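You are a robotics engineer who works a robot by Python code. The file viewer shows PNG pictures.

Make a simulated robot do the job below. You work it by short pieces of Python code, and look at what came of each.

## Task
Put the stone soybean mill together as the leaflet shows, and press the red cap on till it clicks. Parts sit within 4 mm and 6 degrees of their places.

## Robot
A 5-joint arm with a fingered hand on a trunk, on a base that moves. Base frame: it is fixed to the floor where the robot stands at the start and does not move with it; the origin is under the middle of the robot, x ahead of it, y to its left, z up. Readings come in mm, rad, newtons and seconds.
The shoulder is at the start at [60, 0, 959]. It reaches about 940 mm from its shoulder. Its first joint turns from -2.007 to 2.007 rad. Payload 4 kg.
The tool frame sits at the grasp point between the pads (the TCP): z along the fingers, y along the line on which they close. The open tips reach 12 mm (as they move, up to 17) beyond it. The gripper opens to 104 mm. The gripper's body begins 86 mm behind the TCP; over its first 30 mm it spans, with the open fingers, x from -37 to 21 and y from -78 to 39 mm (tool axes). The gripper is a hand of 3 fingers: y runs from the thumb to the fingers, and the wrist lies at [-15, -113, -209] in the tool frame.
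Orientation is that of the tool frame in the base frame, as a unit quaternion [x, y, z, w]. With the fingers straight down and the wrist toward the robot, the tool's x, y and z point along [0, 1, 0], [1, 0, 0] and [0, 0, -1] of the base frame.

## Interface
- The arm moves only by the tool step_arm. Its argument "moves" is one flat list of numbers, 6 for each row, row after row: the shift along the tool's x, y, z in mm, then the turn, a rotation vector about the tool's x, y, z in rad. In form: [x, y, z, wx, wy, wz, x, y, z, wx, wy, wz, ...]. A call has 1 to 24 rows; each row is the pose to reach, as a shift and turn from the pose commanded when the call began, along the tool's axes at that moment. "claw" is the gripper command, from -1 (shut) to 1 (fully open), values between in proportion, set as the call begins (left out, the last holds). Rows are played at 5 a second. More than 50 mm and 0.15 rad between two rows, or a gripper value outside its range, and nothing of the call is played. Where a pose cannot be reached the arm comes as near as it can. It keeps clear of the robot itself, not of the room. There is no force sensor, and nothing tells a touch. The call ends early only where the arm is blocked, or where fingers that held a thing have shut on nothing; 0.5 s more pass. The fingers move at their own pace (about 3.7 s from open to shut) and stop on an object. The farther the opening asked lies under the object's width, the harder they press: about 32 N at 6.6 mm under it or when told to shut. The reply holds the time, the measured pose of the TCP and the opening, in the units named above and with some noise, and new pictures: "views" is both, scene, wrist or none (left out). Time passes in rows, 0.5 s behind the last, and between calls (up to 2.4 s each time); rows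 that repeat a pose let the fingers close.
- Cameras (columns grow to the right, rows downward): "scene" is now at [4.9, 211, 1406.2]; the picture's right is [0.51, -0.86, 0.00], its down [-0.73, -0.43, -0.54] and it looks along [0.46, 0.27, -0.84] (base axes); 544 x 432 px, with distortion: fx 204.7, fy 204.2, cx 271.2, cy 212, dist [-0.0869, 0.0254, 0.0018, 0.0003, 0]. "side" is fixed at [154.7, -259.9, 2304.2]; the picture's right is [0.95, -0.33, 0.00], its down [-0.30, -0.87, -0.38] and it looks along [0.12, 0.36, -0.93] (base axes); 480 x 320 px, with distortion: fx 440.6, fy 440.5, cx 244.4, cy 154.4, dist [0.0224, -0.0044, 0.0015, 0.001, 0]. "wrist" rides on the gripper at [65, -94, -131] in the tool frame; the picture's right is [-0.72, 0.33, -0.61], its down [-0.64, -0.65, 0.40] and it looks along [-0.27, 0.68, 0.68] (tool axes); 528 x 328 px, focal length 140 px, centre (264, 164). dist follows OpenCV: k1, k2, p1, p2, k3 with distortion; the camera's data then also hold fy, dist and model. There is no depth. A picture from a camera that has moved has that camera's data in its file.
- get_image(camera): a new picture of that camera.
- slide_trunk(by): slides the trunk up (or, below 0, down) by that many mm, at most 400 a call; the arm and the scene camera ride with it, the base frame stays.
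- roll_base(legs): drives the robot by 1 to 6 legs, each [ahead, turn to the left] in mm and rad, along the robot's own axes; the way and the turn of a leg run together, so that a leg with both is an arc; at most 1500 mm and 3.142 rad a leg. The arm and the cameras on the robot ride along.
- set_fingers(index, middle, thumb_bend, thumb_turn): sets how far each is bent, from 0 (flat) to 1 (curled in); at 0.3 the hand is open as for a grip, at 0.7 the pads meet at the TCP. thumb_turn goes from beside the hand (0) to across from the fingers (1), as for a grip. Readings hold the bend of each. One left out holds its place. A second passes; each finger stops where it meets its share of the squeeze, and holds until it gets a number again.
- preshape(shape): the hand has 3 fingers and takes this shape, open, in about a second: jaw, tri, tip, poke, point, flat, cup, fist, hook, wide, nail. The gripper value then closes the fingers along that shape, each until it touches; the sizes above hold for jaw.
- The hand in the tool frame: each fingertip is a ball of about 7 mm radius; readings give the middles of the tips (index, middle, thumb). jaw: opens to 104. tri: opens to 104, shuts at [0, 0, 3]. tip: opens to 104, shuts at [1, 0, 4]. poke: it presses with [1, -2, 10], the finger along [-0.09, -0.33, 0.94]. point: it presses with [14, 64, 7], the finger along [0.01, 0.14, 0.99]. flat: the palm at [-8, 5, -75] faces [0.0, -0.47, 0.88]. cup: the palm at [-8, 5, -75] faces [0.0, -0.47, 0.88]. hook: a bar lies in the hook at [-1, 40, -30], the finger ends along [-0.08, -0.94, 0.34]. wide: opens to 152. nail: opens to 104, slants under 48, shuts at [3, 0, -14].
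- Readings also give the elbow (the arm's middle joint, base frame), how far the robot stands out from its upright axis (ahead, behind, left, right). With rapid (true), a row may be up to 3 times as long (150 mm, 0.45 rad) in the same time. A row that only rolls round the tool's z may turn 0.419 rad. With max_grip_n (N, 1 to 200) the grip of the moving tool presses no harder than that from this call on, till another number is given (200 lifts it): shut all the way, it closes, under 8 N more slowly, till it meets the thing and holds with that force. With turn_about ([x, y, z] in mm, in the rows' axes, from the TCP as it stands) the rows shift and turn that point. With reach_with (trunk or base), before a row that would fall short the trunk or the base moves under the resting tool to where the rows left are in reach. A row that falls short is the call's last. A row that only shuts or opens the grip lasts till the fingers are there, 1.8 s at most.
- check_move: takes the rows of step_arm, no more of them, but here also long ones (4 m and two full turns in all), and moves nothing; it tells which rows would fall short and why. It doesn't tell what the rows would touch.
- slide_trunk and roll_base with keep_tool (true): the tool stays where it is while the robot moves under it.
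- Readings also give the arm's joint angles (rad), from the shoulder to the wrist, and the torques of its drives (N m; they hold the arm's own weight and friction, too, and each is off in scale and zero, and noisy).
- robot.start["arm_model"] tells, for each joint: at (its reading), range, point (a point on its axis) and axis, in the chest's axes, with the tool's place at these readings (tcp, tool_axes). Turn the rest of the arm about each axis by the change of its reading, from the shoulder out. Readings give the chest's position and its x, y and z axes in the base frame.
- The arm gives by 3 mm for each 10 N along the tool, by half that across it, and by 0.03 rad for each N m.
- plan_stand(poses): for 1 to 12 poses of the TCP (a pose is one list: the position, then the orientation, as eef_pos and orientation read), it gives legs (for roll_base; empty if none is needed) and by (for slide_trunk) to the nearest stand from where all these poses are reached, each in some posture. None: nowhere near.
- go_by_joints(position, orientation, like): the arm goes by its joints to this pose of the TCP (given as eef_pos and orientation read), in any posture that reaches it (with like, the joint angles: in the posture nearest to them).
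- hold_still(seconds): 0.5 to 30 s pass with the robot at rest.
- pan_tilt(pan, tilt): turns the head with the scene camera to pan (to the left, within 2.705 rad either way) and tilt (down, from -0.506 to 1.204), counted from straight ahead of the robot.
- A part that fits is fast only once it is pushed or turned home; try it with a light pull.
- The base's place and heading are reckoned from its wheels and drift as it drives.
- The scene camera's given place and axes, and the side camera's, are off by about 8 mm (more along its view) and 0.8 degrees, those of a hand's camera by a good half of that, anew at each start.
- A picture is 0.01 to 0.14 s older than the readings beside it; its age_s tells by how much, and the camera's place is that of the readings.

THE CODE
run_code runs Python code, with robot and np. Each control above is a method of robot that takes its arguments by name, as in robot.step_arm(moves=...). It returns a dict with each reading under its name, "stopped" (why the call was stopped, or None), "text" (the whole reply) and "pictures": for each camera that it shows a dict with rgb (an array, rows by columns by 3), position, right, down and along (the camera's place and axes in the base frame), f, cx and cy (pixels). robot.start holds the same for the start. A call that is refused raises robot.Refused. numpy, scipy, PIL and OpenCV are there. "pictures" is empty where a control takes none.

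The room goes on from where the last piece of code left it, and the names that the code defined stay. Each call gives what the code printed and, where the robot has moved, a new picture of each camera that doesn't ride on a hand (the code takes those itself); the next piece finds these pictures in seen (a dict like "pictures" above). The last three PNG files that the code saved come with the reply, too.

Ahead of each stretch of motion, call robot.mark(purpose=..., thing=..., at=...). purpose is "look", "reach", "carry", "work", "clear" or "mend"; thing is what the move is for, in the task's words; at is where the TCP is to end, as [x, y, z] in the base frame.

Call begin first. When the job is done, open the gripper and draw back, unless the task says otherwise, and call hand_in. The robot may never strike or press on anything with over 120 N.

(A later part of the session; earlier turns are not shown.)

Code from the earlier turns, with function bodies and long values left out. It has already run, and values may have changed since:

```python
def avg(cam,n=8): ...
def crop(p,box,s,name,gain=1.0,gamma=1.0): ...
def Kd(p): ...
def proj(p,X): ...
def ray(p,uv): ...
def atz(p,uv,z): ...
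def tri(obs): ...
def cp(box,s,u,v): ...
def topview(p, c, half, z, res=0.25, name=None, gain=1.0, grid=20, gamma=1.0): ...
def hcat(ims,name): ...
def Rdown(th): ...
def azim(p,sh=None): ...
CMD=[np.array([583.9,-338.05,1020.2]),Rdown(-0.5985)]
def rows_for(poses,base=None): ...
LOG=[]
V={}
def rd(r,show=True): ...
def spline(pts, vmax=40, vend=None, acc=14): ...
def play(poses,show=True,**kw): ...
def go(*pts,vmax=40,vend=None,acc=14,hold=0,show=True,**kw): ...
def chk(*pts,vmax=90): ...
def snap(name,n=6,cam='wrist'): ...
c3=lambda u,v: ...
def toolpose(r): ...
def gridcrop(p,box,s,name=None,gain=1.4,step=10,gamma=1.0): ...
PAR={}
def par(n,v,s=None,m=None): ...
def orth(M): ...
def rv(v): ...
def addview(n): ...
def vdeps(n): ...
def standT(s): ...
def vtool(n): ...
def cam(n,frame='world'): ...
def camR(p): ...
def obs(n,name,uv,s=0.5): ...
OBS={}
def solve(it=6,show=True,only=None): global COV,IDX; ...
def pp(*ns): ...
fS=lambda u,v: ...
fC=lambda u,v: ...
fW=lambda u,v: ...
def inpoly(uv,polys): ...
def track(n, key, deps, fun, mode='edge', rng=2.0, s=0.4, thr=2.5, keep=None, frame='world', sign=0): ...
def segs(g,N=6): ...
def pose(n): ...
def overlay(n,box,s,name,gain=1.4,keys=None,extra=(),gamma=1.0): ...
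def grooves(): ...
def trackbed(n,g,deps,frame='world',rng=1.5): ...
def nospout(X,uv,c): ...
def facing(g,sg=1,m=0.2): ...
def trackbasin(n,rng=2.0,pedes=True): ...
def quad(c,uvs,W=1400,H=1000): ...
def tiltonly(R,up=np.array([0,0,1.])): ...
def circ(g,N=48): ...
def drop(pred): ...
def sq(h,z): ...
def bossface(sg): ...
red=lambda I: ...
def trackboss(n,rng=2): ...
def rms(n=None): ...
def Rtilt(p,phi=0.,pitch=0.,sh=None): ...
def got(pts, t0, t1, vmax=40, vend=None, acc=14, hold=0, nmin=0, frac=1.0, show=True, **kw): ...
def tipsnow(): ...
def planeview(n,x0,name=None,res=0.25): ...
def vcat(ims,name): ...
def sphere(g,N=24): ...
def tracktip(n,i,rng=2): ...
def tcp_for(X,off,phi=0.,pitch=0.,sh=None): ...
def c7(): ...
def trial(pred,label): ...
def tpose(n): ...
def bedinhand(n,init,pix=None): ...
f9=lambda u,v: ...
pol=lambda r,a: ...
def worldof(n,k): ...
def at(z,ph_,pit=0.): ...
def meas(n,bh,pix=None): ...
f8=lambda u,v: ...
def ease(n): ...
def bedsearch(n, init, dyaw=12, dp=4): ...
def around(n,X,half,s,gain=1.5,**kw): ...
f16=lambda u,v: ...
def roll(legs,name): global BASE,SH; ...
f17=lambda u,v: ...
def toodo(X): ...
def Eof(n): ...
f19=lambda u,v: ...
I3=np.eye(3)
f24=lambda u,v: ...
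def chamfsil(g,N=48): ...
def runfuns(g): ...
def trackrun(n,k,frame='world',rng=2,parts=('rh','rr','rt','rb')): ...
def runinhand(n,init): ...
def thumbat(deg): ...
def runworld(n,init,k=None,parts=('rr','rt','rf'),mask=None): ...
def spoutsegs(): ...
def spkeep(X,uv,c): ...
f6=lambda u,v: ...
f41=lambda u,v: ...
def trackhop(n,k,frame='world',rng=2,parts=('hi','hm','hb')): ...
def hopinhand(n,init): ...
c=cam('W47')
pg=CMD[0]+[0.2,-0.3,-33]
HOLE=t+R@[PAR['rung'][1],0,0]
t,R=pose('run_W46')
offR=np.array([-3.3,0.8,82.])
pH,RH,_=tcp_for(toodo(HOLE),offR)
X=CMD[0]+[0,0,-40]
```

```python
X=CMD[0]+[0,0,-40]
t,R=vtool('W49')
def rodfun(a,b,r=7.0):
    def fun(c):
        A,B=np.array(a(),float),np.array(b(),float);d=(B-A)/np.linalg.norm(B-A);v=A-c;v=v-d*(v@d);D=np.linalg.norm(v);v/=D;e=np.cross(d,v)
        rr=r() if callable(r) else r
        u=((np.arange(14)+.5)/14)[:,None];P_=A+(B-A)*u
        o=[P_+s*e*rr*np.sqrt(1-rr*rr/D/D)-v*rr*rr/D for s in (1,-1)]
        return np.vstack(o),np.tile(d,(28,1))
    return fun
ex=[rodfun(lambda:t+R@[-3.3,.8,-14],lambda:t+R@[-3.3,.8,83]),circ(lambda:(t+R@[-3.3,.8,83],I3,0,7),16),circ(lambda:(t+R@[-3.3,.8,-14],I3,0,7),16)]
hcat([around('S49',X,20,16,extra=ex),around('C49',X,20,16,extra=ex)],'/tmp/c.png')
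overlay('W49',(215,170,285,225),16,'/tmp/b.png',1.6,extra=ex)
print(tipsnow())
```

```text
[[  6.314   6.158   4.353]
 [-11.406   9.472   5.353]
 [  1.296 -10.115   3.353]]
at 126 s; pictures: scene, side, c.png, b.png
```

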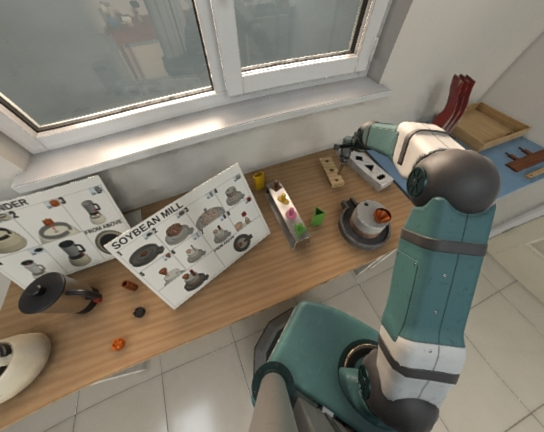

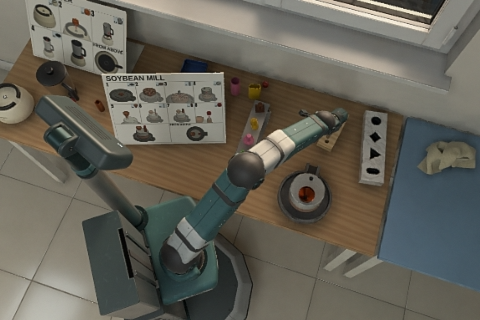

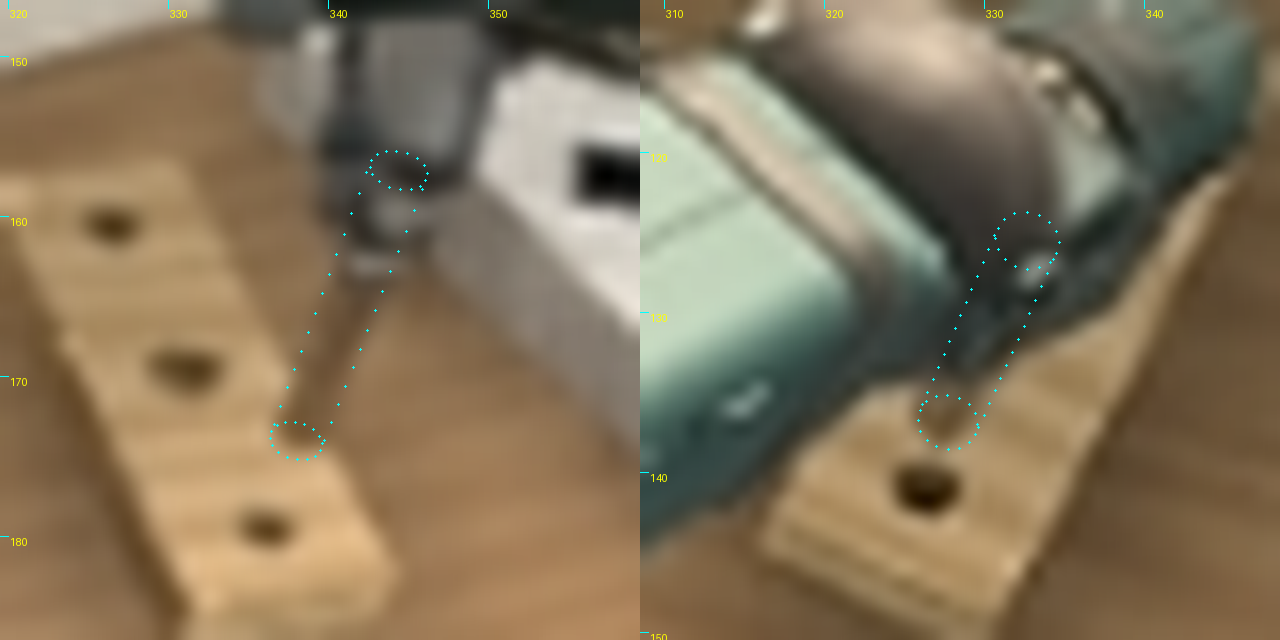

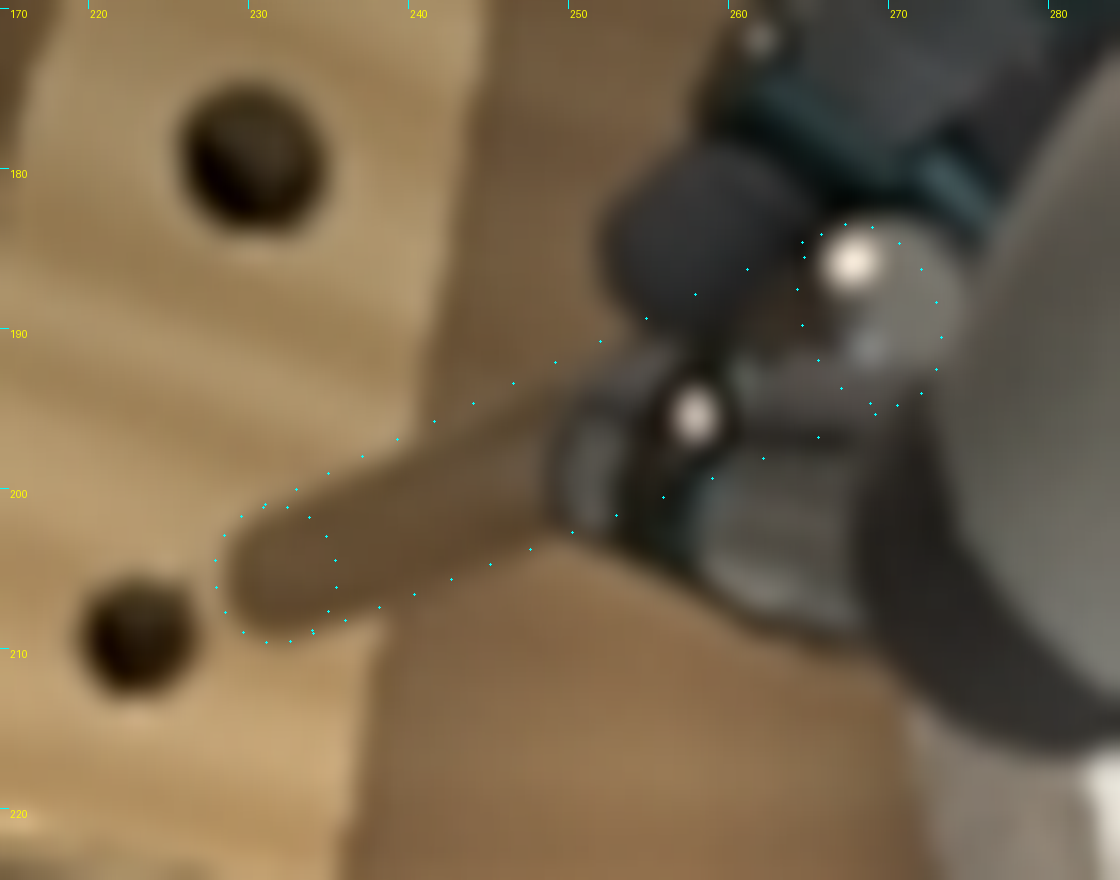

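```python
offR=np.array([-3.6,0.6,81.])
pH,RH,_=tcp_for(toodo(HOLE),offR)
go([655,252,945],[590,185,968],pH+[-.5,0,1.8+14],vmax=40,vend=8,acc=12)
snap('W50',8);addview('W50');snap('S50',8,'scene');addview('S50');snap('C50',8,'side');addview('C50')
t,R=vtool('W50')
ex=[rodfun(lambda:t+R@[-3.6,.6,-15],lambda:t+R@offR,6),circ(lambda:(t+R@offR,I3,0,6),16),circ(lambda:(HOLE,I3,0,7),16)]
overlay('W50',(160,150,310,280),8,'/tmp/b.png',1.2,extra=ex)
hcat([around('S50',HOLE,20,16,extra=ex),around('C50',HOLE,20,16,extra=ex)],'/tmp/c.png')
```

```text
t 128.2 stop None pos [548.4, 141.7, 950.4] err [ 1.655  1.178 -1.691] rot err(tool,deg) [-0.251  0.05  -0.191] open 5.1
  q [-0.253, 0.157, 0.0, 2.075, 0.0, 0.26, -0.003] tau [-0.34, -11.49, 0.35, -7.15, -0.1, -0.79, -0.06] tips [[7.8, 4.8, 2.7], [-10.9, 9.1, 3.3], [0.2, -11.4, 3.8]] chest [1.5, -1.5, 1017.6]
at 128 s; pictures: scene, side, b.png, c.png
```

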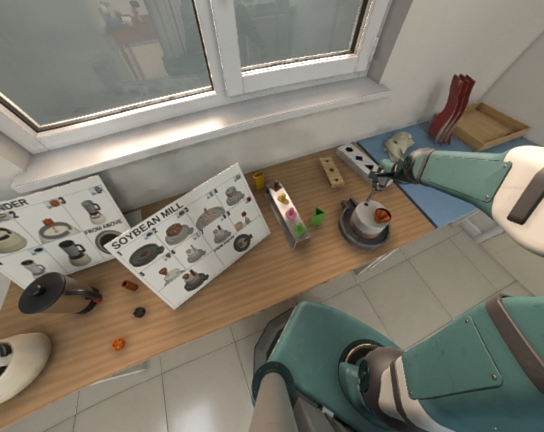

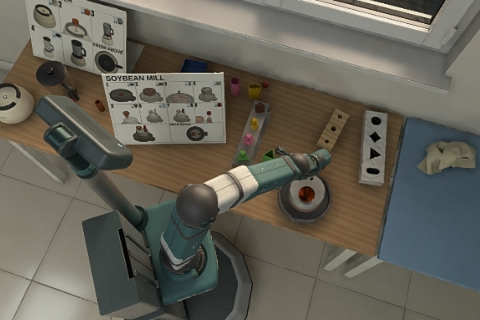

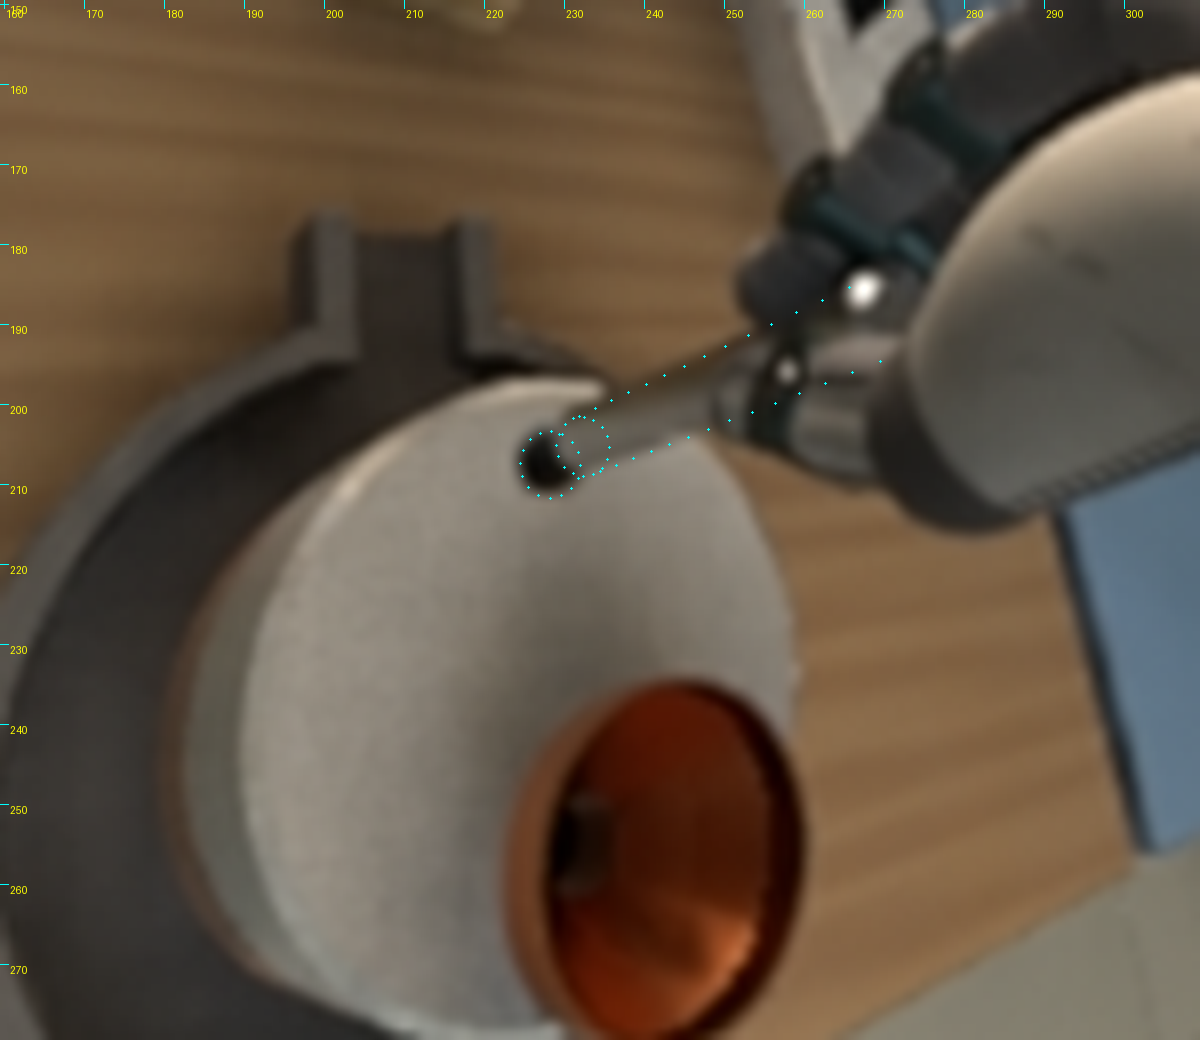

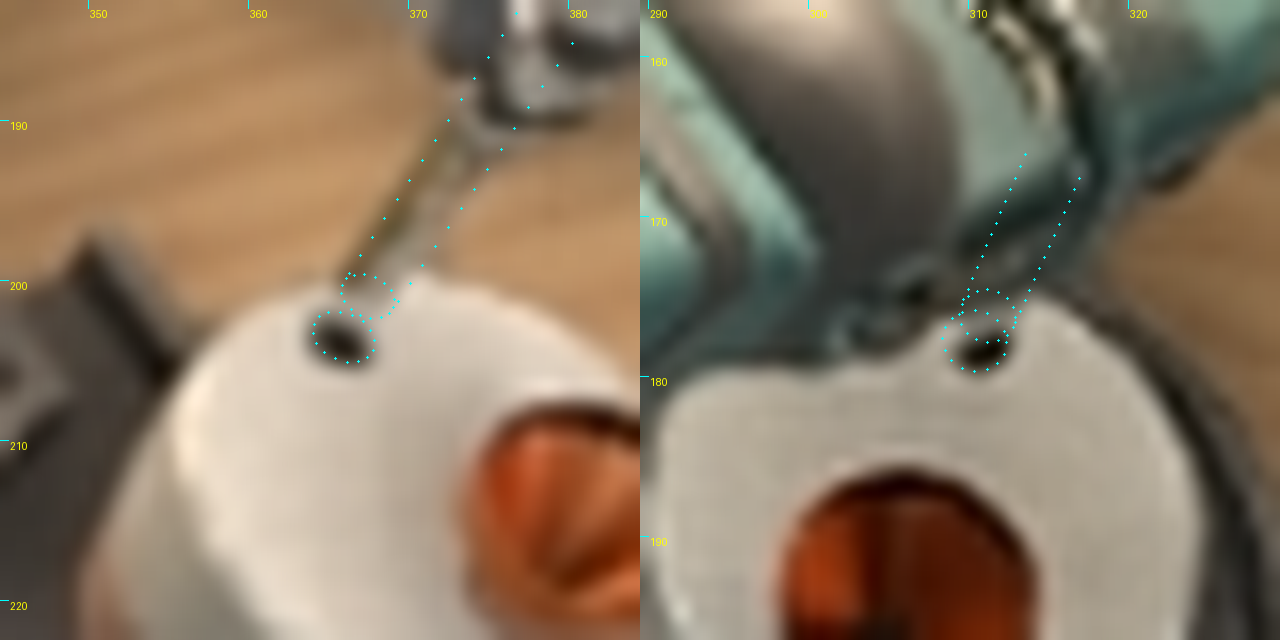

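```python
rodW=[np.array([(229,200),(250,188),(250,170),(275,148),(330,130),(528,130),(528,328),(330,328),(292,214),(280,218),(248,206),(232,210)],float), np.array([(221,255),(228,238),(242,232),(255,237),(262,255),(258,275),(245,286),(230,281)],float)]
runworld('W50',PAR['runS'],parts=('rr','rt'),mask=rodW)
t,R=pose('run_W50');H50=t+R@[PAR['rung'][1],0,0];print(H50)
tt,RR=vtool('W50');print('hole in tool',RR.T@(H50-tt))
# rod in hand
par('rodh',[-3.6,.6,-15,-3.6,.6,81,6],[1,1,1,3,3,2,.5])
A_=lambda:PAR['rodh'][:3];B_=lambda:PAR['rodh'][3:6];r_=lambda:PAR['rodh'][6]
thumbm=[np.array([(246,180),(300,150),(300,230),(246,206)],float)]
V['W49']['mask']=thumbm
def wt(n,a):
    t,R=vtool(n);return t+R@a
for it in range(3):
    m=[track('W49','rods',['rodh'],rodfun(A_,B_,r_),rng=1.5,s=.3,thr=1.5,frame='tool'),
       track('W49','rodb',['rodh'],circ(lambda:(B_(),I3,0,r_()-.3),24),rng=1.5,s=.3,frame='tool',keep=lambda X,uv,c:((uv-uv.mean(0))@[-.92,.39])>1)]
    solve(2,False,only=['rodh'])
print(m);pp('rodh')
t,R=vtool('W50')
ex=[rodfun(lambda:wt('W50',A_()),lambda:wt('W50',B_()),r_),circ(lambda:(wt('W50',B_()),I3,0,r_()),16),circ(lambda:(H50,I3,0,7),16)]
hcat([overlay('W50',(218,190,256,218),20,None,1.4,keys=[],extra=ex),gridcrop(V['W50'],(218,190,256,218),20,None,1.6)],'/tmp/b.png')
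hcat([gridcrop(V['S50'],(356,186,382,212),24,None,1.1),gridcrop(V['C50'],(298,162,324,188),24,None,1.3)],'/tmp/c.png')
print('foot - hole',wt('W50',B_())-H50, 'top',wt('W50',A_())-H50)
```

```text
[12, 17] {'rimi': 0.26, 'rr': 0.49, 'rt': 0.59}
run_W50 [523.093 105.754 856.624] [ 0.148  0.028 50.65 ] basin yaw 53.1323686121651 E [ 1.334  0.22  -1.084] [ 0.23  -0.135  0.135 -0.    -0.001  0.   ]
[549.321 137.742 856.694]
hole in tool [-3.124  0.012 94.317]
[np.int64(13), np.int64(10)]
rodh [ -4.337   0.132 -14.992  -3.031  -0.361  80.942   6.39 ] +- [0.724 0.859 1.    0.622 0.838 1.875 0.132]
foot - hole [-0.432 -0.003 13.374] top [  0.027  -1.145 109.31 ]
at 128 s; pictures: b.png, c.png
```

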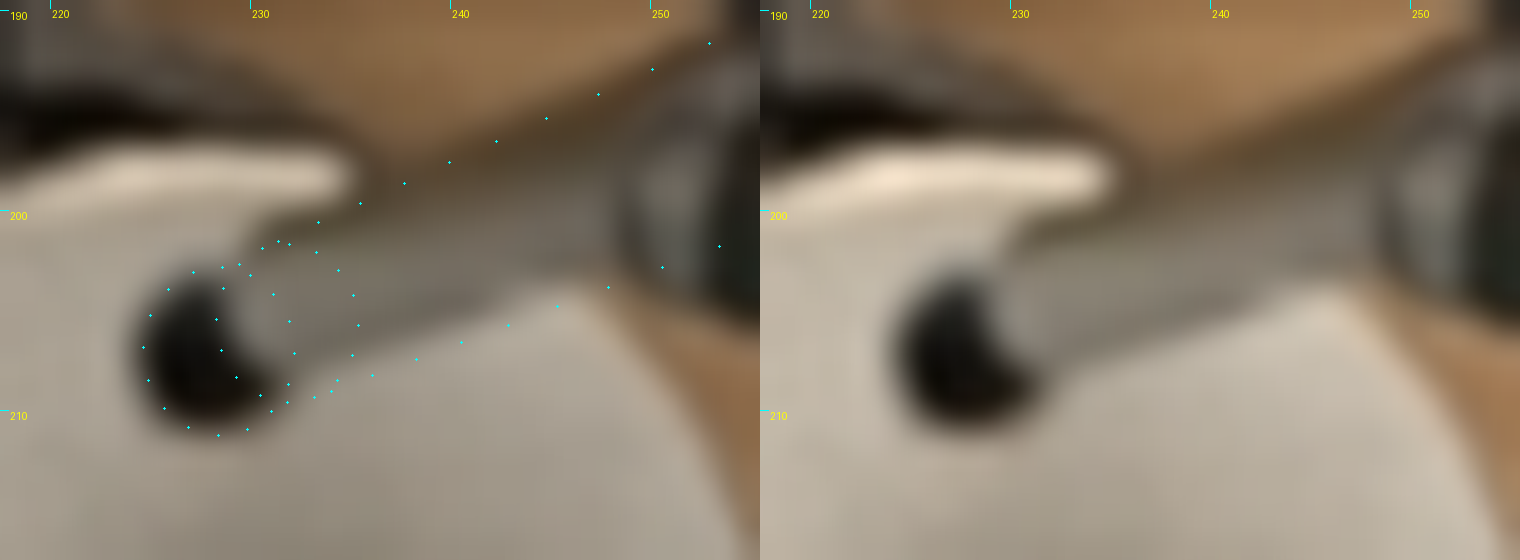

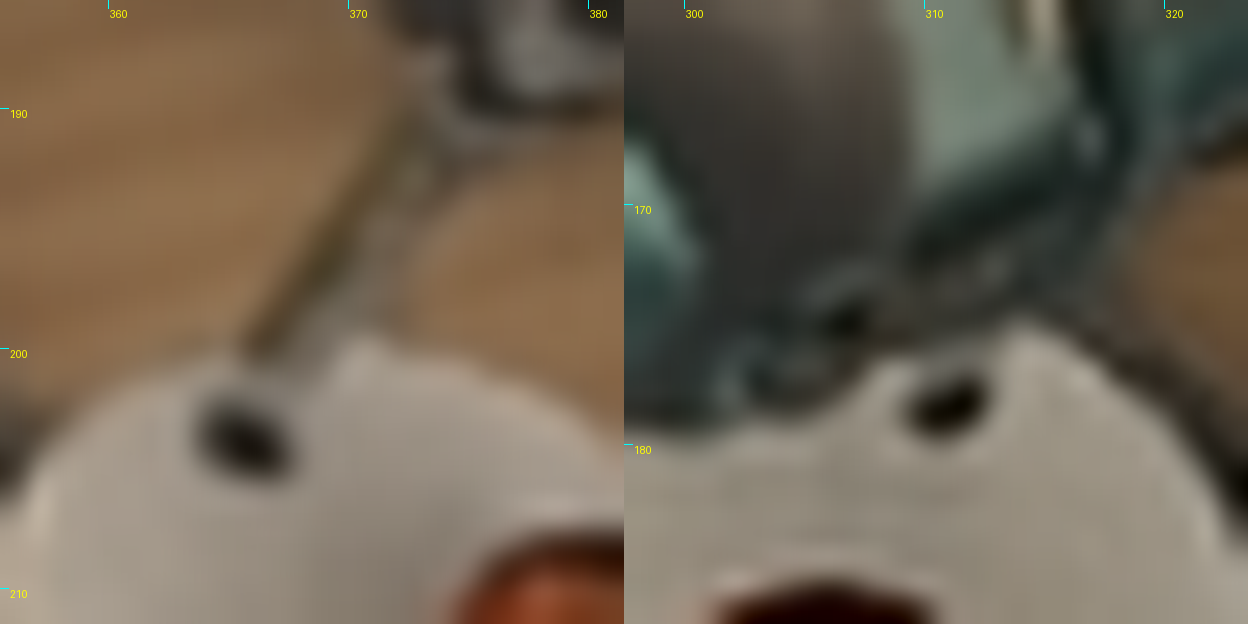

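```python
def fitrod(n,S=None,init=None):
    k='rodh_'+n
    if k not in PAR: par(k,PAR['rodh'] if init is None else init,[1,1,1,2,2,1.2,.2])
    A=lambda:PAR[k][:3];B=lambda:PAR[k][3:6];r=lambda:PAR[k][6]
    m0=V[n].get('mask',[]);V[n]['mask']=thumbm
    for it in range(3):
        m=[track(n,'rods',[k],rodfun(A,B,r),rng=1.5,s=.3,thr=1.5,frame='tool'),
           track(n,'rodb',[k],circ(lambda:(B(),I3,0,r()-.3),24),rng=1.2,s=.3,frame='tool',keep=lambda X,uv,c:((uv-uv.mean(0))@[-.92,.39])>1)]
        solve(2,False,only=[k])
    V[n]['mask']=m0;print(m);pp(k);return A,B,r
A_,B_,r_=fitrod('W50')
c=cam('W50')
Hs=atz(c,proj(c,H50),855.2);print(Hs,'foot-hole',wt('W50',B_())-Hs,'top',wt('W50',A_())-Hs)
ex=[rodfun(lambda:wt('W50',A_()),lambda:wt('W50',B_()),r_),circ(lambda:(wt('W50',B_()),I3,0,r_()),16),circ(lambda:(Hs,I3,0,7),16)]
hcat([overlay('W50',(218,190,256,218),20,None,1.4,keys=[],extra=ex),overlay('S50',(356,186,382,212),21,None,1.1,extra=ex),overlay('C50',(298,162,324,188),21,None,1.3,extra=ex)],'/tmp/b.png')
```

```text
[np.int64(13), np.int64(8)]
rodh_W50 [ -4.219   0.147 -14.995  -2.139   1.581  80.552   6.595] +- [0.736 0.855 1.    0.407 0.541 1.136 0.111]
[550.042 137.46  855.2  ] foot-hole [ 0.502  1.629 15.264] top [ -0.709  -0.745 110.807]
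at 128 s; pictures: b.png
```

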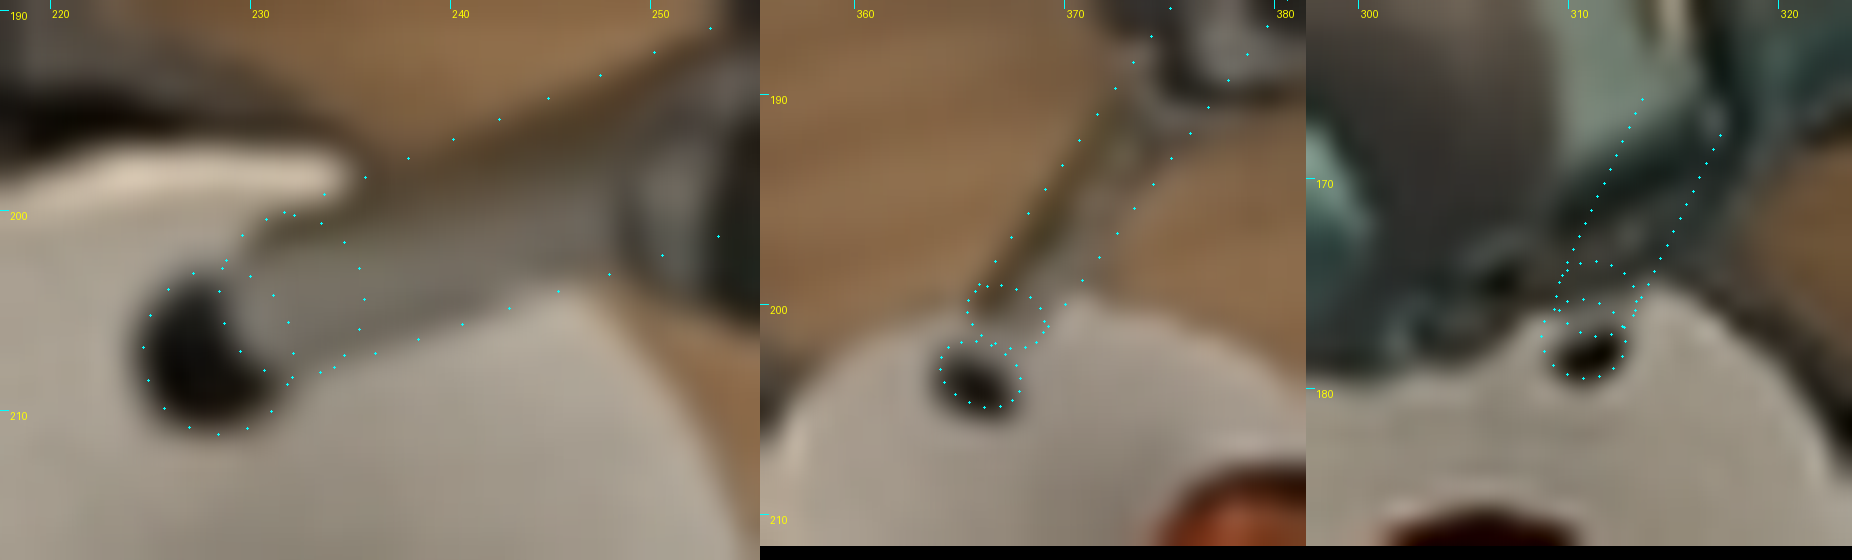

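```python
go(CMD[0]+[-0.6,-1.4,-11.5],vmax=7,vend=3,acc=4)
snap('W51',8);addview('W51');snap('S51',8,'scene');addview('S51')
runworld('W51',PAR['runS'],parts=('rt',),mask=rodW)
A_,B_,r_=fitrod('W51',init=PAR['rodh_W50'])
print('foot-hole',wt('W51',B_())-Hs,'top',wt('W51',A_())-Hs)
ex=[rodfun(lambda:wt('W51',A_()),lambda:wt('W51',B_()),r_),circ(lambda:(wt('W51',B_()),I3,0,r_()),16),circ(lambda:(Hs,I3,0,7),16)]
hcat([overlay('W51',(218,190,250,218),20,None,1.4,keys=[],extra=ex),gridcrop(V['W51'],(218,190,250,218),20,None,1.6),gridcrop(V['S51'],(356,186,382,212),21,None,1.1)],'/tmp/b.png')
```

```text
t 129.5 stop None pos [547.0, 139.9, 939.5] err [ 0.855  0.778 -1.091] rot err(tool,deg) [-0.07  -0.09  -0.328] open 5.1
  q [-0.25, 0.175, 0.0, 2.091, 0.0, 0.229, -0.007] tau [-0.43, -11.81, 0.5, -7.14, -0.03, -0.71, -0.14] tips [[7.8, 4.8, 2.7], [-9.8, 9.5, 3.9], [0.2, -11.4, 3.8]] chest [1.5, -1.5, 1017.6]
[16] {'rimi': 0.28, 'rt': 0.36}
run_W51 [523.163 105.675 857.005] [ 0.148  0.012 52.002] basin yaw 53.1323686121651 E [ 1.502 -0.196  0.042] [ 0.698 -0.376  0.118 -0.001 -0.001  0.   ]
[np.int64(13), np.int64(8)]
rodh_W51 [ -4.274   0.181 -14.995  -2.366   1.679  80.347   6.696] +- [0.742 0.858 1.    0.409 0.542 1.136 0.113]
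foot-hole [ 0.206 -0.567  5.098] top [ -1.093  -2.572 100.441]
at 129 s; pictures: scene, side, b.png
```

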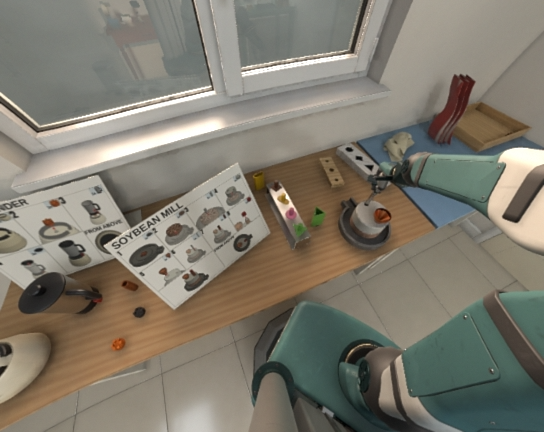

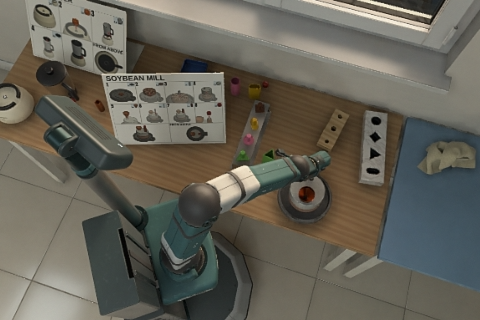

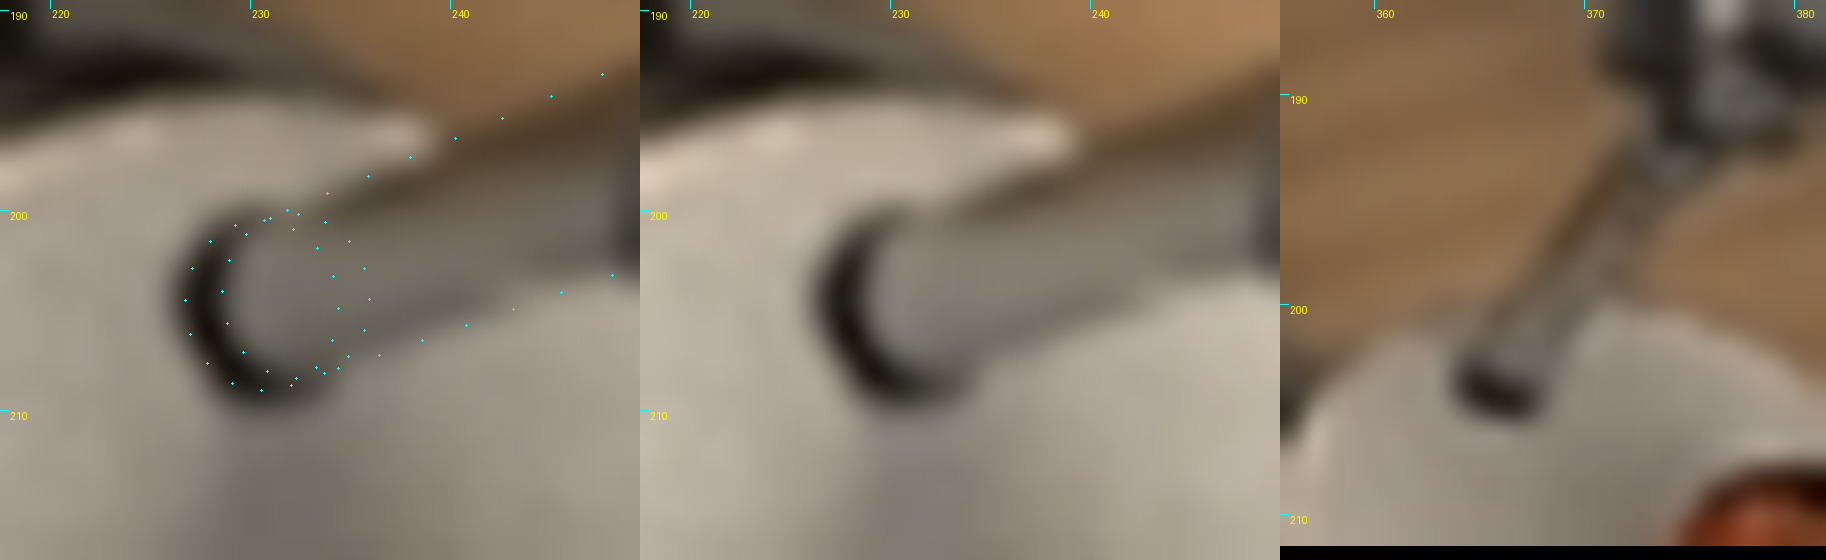

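```python
r=go(CMD[0]+[0.1,0.7,-14],vmax=5,vend=4,acc=3)
e=r['eef_pos'][2]-CMD[0][2]
if e<-0.3:
    r=go(CMD[0]+[0.2,0.4,-11],vmax=5,vend=3,acc=4)
snap('W52',8);addview('W52');snap('S52',8,'scene');addview('S52')
hcat([gridcrop(V['W51'],(220,175,285,220),12,None,1.6),gridcrop(V['W52'],(220,175,285,220),12,None,1.6)],'/tmp/b.png')
```

```text
t 130.7 stop None pos [546.9, 140.4, 924.8] err [ 0.655  0.578 -1.791] rot err(tool,deg) [-0.231 -0.111 -0.254] open 5.2
  q [-0.251, 0.197, 0.0, 2.107, 0.0, 0.188, -0.005] tau [-0.29, -12.48, 0.8, -6.86, -0.06, -0.82, -0.11] tips [[6.1, 4.9, 3.1], [-12.2, 7.4, 3.4], [0.7, -11.0, 2.3]] chest [1.5, -1.5, 1017.6]
t 131.8 stop None pos [549.3, 140.8, 913.6] err [ 2.855  0.578 -1.991] rot err(tool,deg) [-0.07  -0.09  -0.215] open 4.8
  q [-0.253, 0.22, 0.0, 2.115, 0.0, 0.159, -0.005] tau [-1.08, -12.13, 0.08, -6.91, -0.07, -0.78, -0.02] tips [[6.1, 4.9, 3.1], [-12.2, 7.4, 3.4], [0.1, -11.1, 3.0]] chest [1.5, -1.5, 1017.6]
at 132 s; pictures: scene, side, b.png
```

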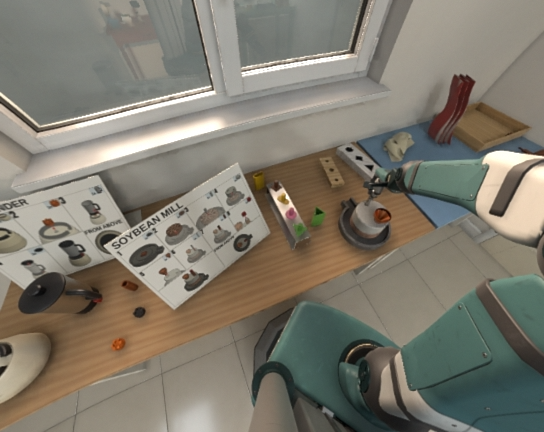

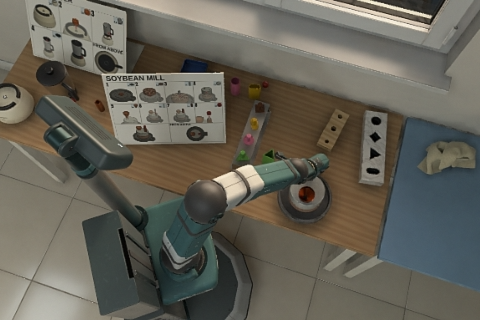

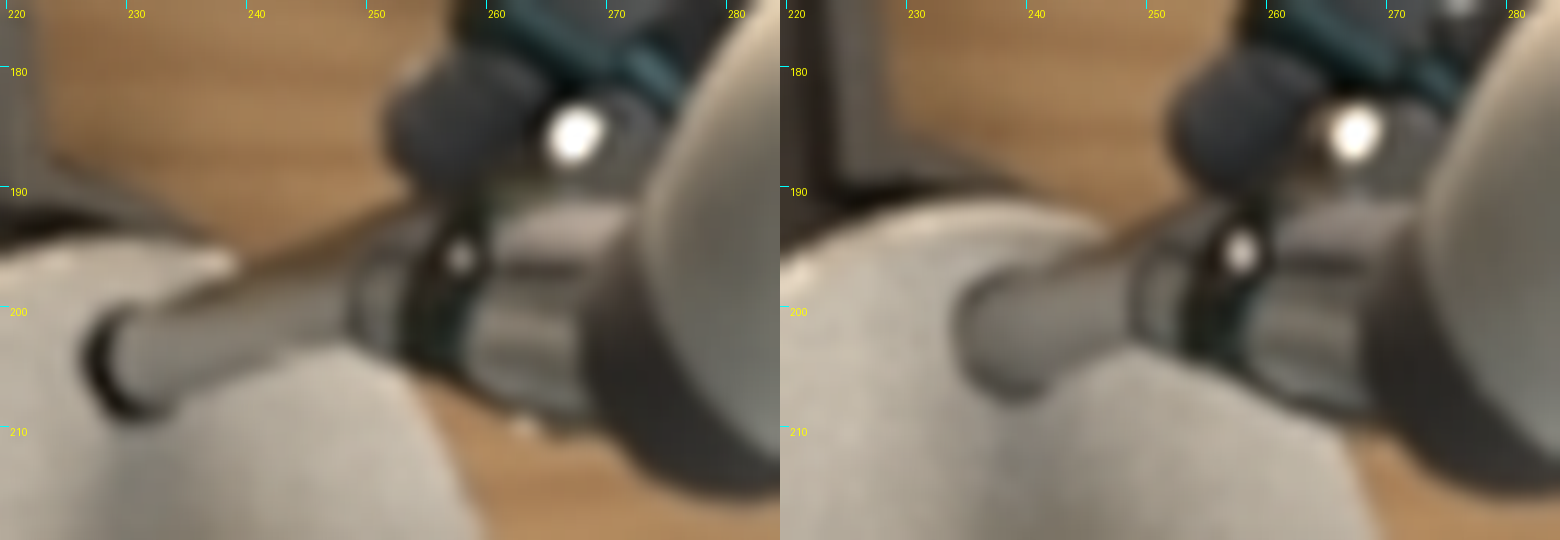

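```python
robot.mark(purpose='work',thing='handle rod',at=[float(x) for x in CMD[0]-[0,0,7]])
r=go(CMD[0]+[-0.3,0,-7],vmax=3,vend=2,acc=3)
snap('W53',8);addview('W53')
hcat([gridcrop(V['W52'],(220,175,285,220),12,None,1.6),gridcrop(V['W53'],(220,175,285,220),12,None,1.6)],'/tmp/b.png')
print(V['W53']['t0']-CMD[0])
```

```text
t 132.8 stop None pos [546.0, 140.4, 905.6] err [-0.145  0.178 -2.991] rot err(tool,deg) [-0.07  -0.091 -0.298] open 4.8
  q [-0.253, 0.23, 0.0, 2.126, 0.0, 0.136, -0.003] tau [0.05, -11.93, 0.49, -6.0, -0.1, -0.75, -0.11] tips [[6.1, 4.9, 3.1], [-12.2, 7.4, 3.4], [1.1, -10.2, 3.6]] chest [1.6, -1.5, 1017.6]
[ 0.395  0.886 -2.284]
at 133 s; pictures: scene, side, b.png
```

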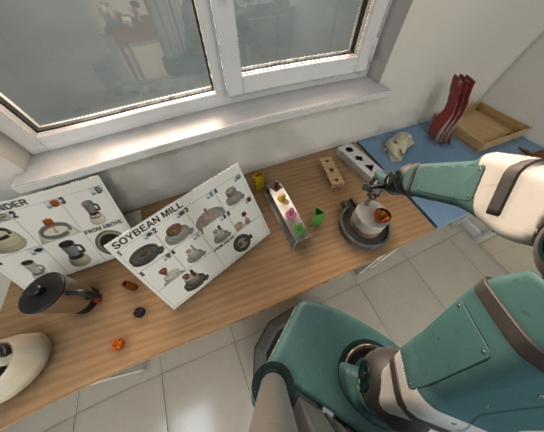

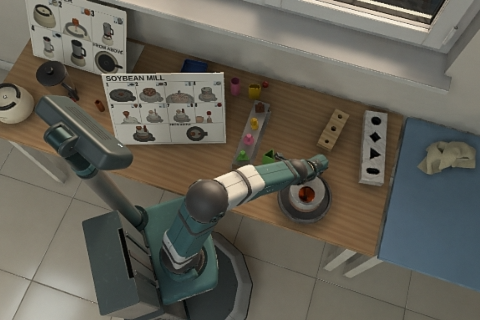

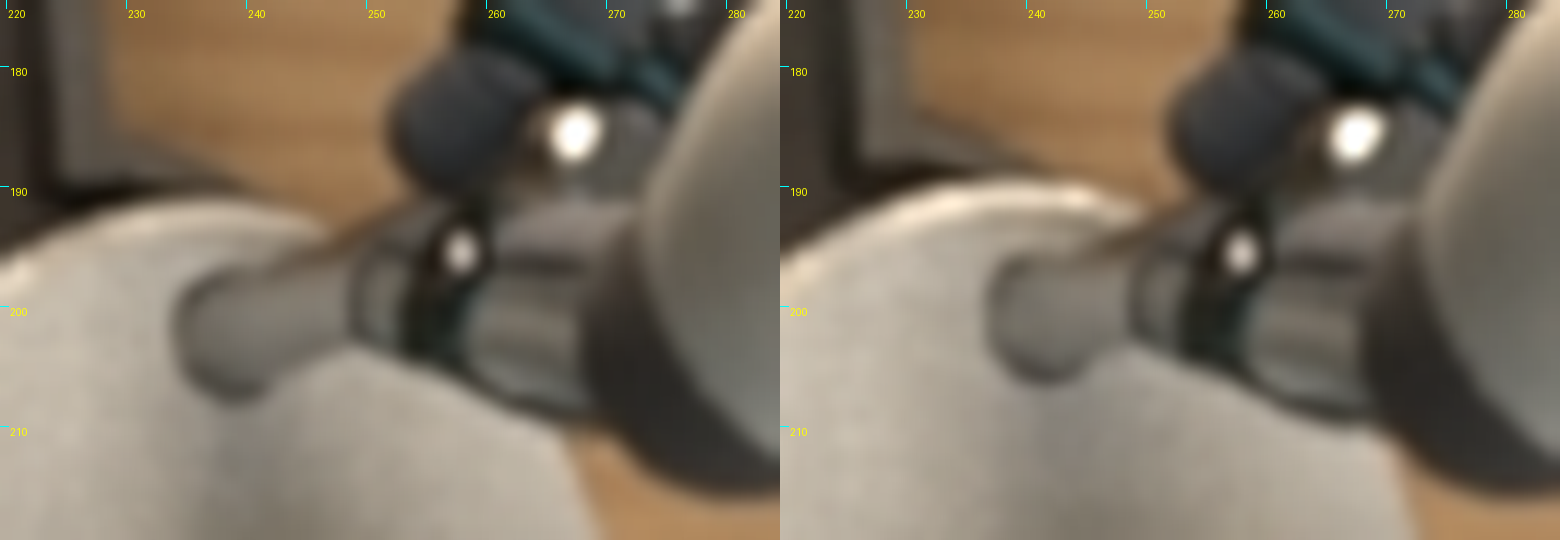

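```python
robot.mark(purpose='work',thing='handle rod',at=[float(x) for x in CMD[0]-[0,0,5]])
r=go(CMD[0]+[0,0,-5],vmax=2.5,vend=2,acc=3)
snap('W54',8);addview('W54')
hcat([gridcrop(V['W53'],(220,175,285,220),12,None,1.6),gridcrop(V['W54'],(220,175,285,220),12,None,1.6)],'/tmp/b.png')
print(V['W54']['t0']-CMD[0])
```

```text
t 133.6 stop None pos [546.8, 139.8, 904.3] err [ 0.655 -0.422  0.709] rot err(tool,deg) [-0.392 -0.131 -0.207] open 5.0
  q [-0.251, 0.239, 0.0, 2.124, 0.0, 0.127, -0.005] tau [-0.79, -9.14, 0.37, -4.93, -0.08, 0.02, -0.2] tips [[6.1, 4.9, 3.1], [-12.2, 7.4, 3.4], [-0.2, -11.2, 2.8]] chest [1.3, -1.6, 1017.8]
[0.663 0.25  0.97 ]
at 134 s; pictures: scene, side, b.png
```

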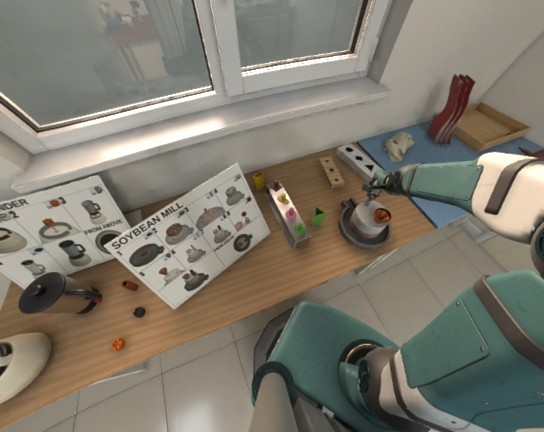

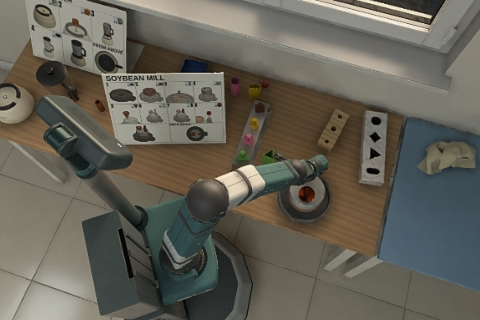

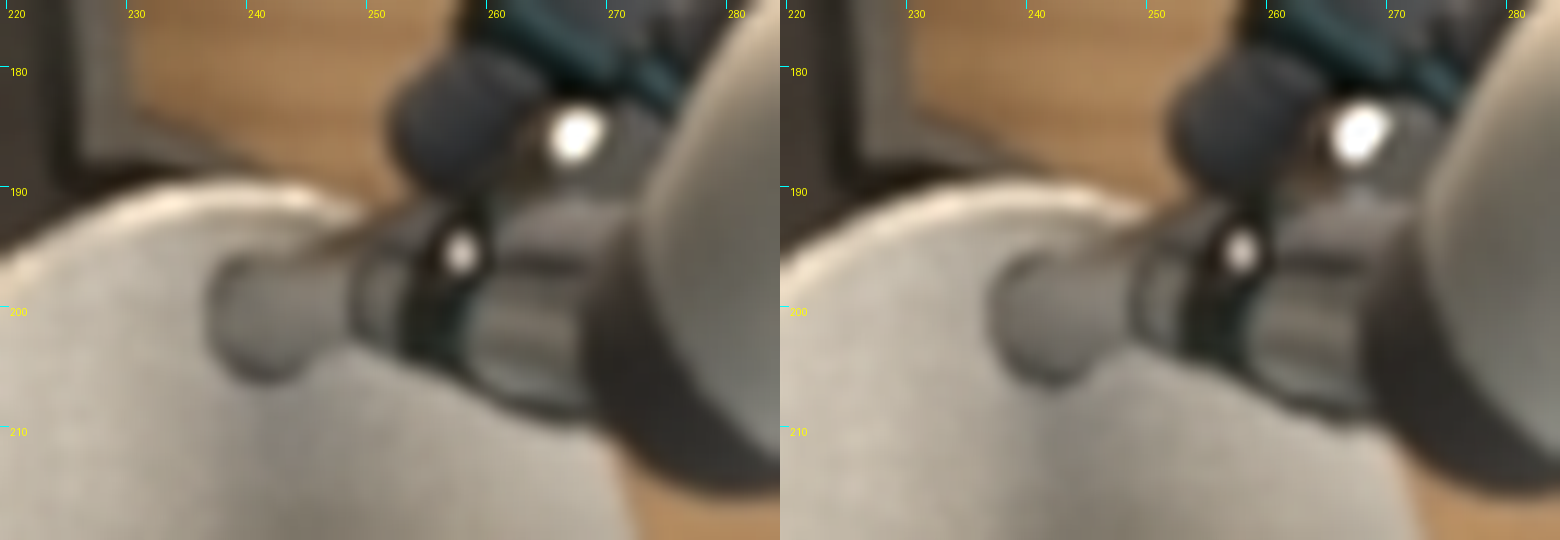

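```python
snap('S54',16,'scene');addview('S54');snap('C54',16,'side');addview('C54')
hcat([gridcrop(V['S54'],(70,230,200,360),7,None,1.2),gridcrop(V['C54'],(30,40,150,170),7,None,1.6)],'/tmp/a.png')
hcat([gridcrop(V['S54'],(114,270,154,324),18,None,1.3),gridcrop(V['C54'],(82,90,122,144),18,None,1.9)],'/tmp/b.png')
print(OBS['sleevetop'],PAR['L_sleevetop'])
for k in ['TL','TR','BL','BR']:print(k,PAR['L_'+k],OBS[k].keys())
print(LOG[-1]['text'])
print(robot.start['arm_model'])
```

```text
{'S0': array([ 97.   , 101.375]), 'C0': array([112., 278.])} [-111.419  739.797  755.698]
TL [-36.583 704.229 978.165] dict_keys(['S0', 'C0'])
TR [ 370.926  555.813 1001.739] dict_keys(['S0', 'C0'])
BL [-50.907 439.193 936.422] dict_keys(['S0', 'C0'])
BR [321.989 407.954 743.823] dict_keys(['S0', 'C0'])
time_s: 133.6
eef_pos: [546.8, 139.8, 904.3]
orientation: [0.612, 0.791, 0.002, 0.003]
opening: 5.0
shape: jaw
bend: [0.71, 0.7, 0.67, 1.0]
fingertips: [[6.1, 4.9, 3.1], [-12.2, 7.4, 3.4], [-0.2, -11.2, 2.8]]
joint angles: [-0.251, 0.239, 0.0, 2.124, 0.0, 0.127, -0.005]
joint torques: [-0.79, -9.14, 0.37, -4.93, -0.08, 0.02, -0.2]
elbow: [174.2, 24.8, 1339.0]
joints allow a turn about the tool's z of: [0.0, 0.0]
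trunk travel left (down, up): [-531.0, 459.0]
robot x, y, heading: [-2.2, -0.9, -0.001]
stands out: [599.0, 286.0, 326.0, 326.0]
chest position: [1.3, -1.6, 1017.8]
chest axes: [[1.0, -0.0005, 0.0002], [0.0005, 1.0, -0.0001], [-0.0002, 0.0001, 1.0]]
head pan, tilt: [0.532, 1.002]
{'at': [0.59743, 0.36146, 0.0, 1.41145, 0.0, 0.72292, 0.00227], 'range': [[-1.95477, 1.95477], [-0.31416, 2.70526], [0.0, 0.0], [0.03491, 2.56563], [0.0, 0.0], [-2.00713, 2.00713], [-3.00197, 3.00197]], 'point': [[60.0, 0.0, -99.9], [60.0, 0.0, 0.1], [89.7, -20.2, 95.3], [188.1, -87.2, 304.3], [286.2, -153.9, 318.1], [481.5, -286.8, 269.8], [516.4, -310.5, 213.9]], 'axis': [[0.0, 0.0, -1.0], [0.5625, 0.8268, 0.0], [0.0, 0.0, 0.0], [0.5625, 0.8268, 0.0], [0.0, 0.0, 0.0], [0.5625, 0.8268, 0.0], [0.4977, -0.3385, -0.7986]], 'slides': [False, False, False, False, False, False, False], 'tcp': [583.9, -338.1, 60.6], 'tool_axes': [[0.5639, 0.8258, 0.0013], [0.8258, -0.5639, 0.0001], [0.0008, 0.0011, -1.0]]}
at 134 s; pictures: a.png, b.png
```

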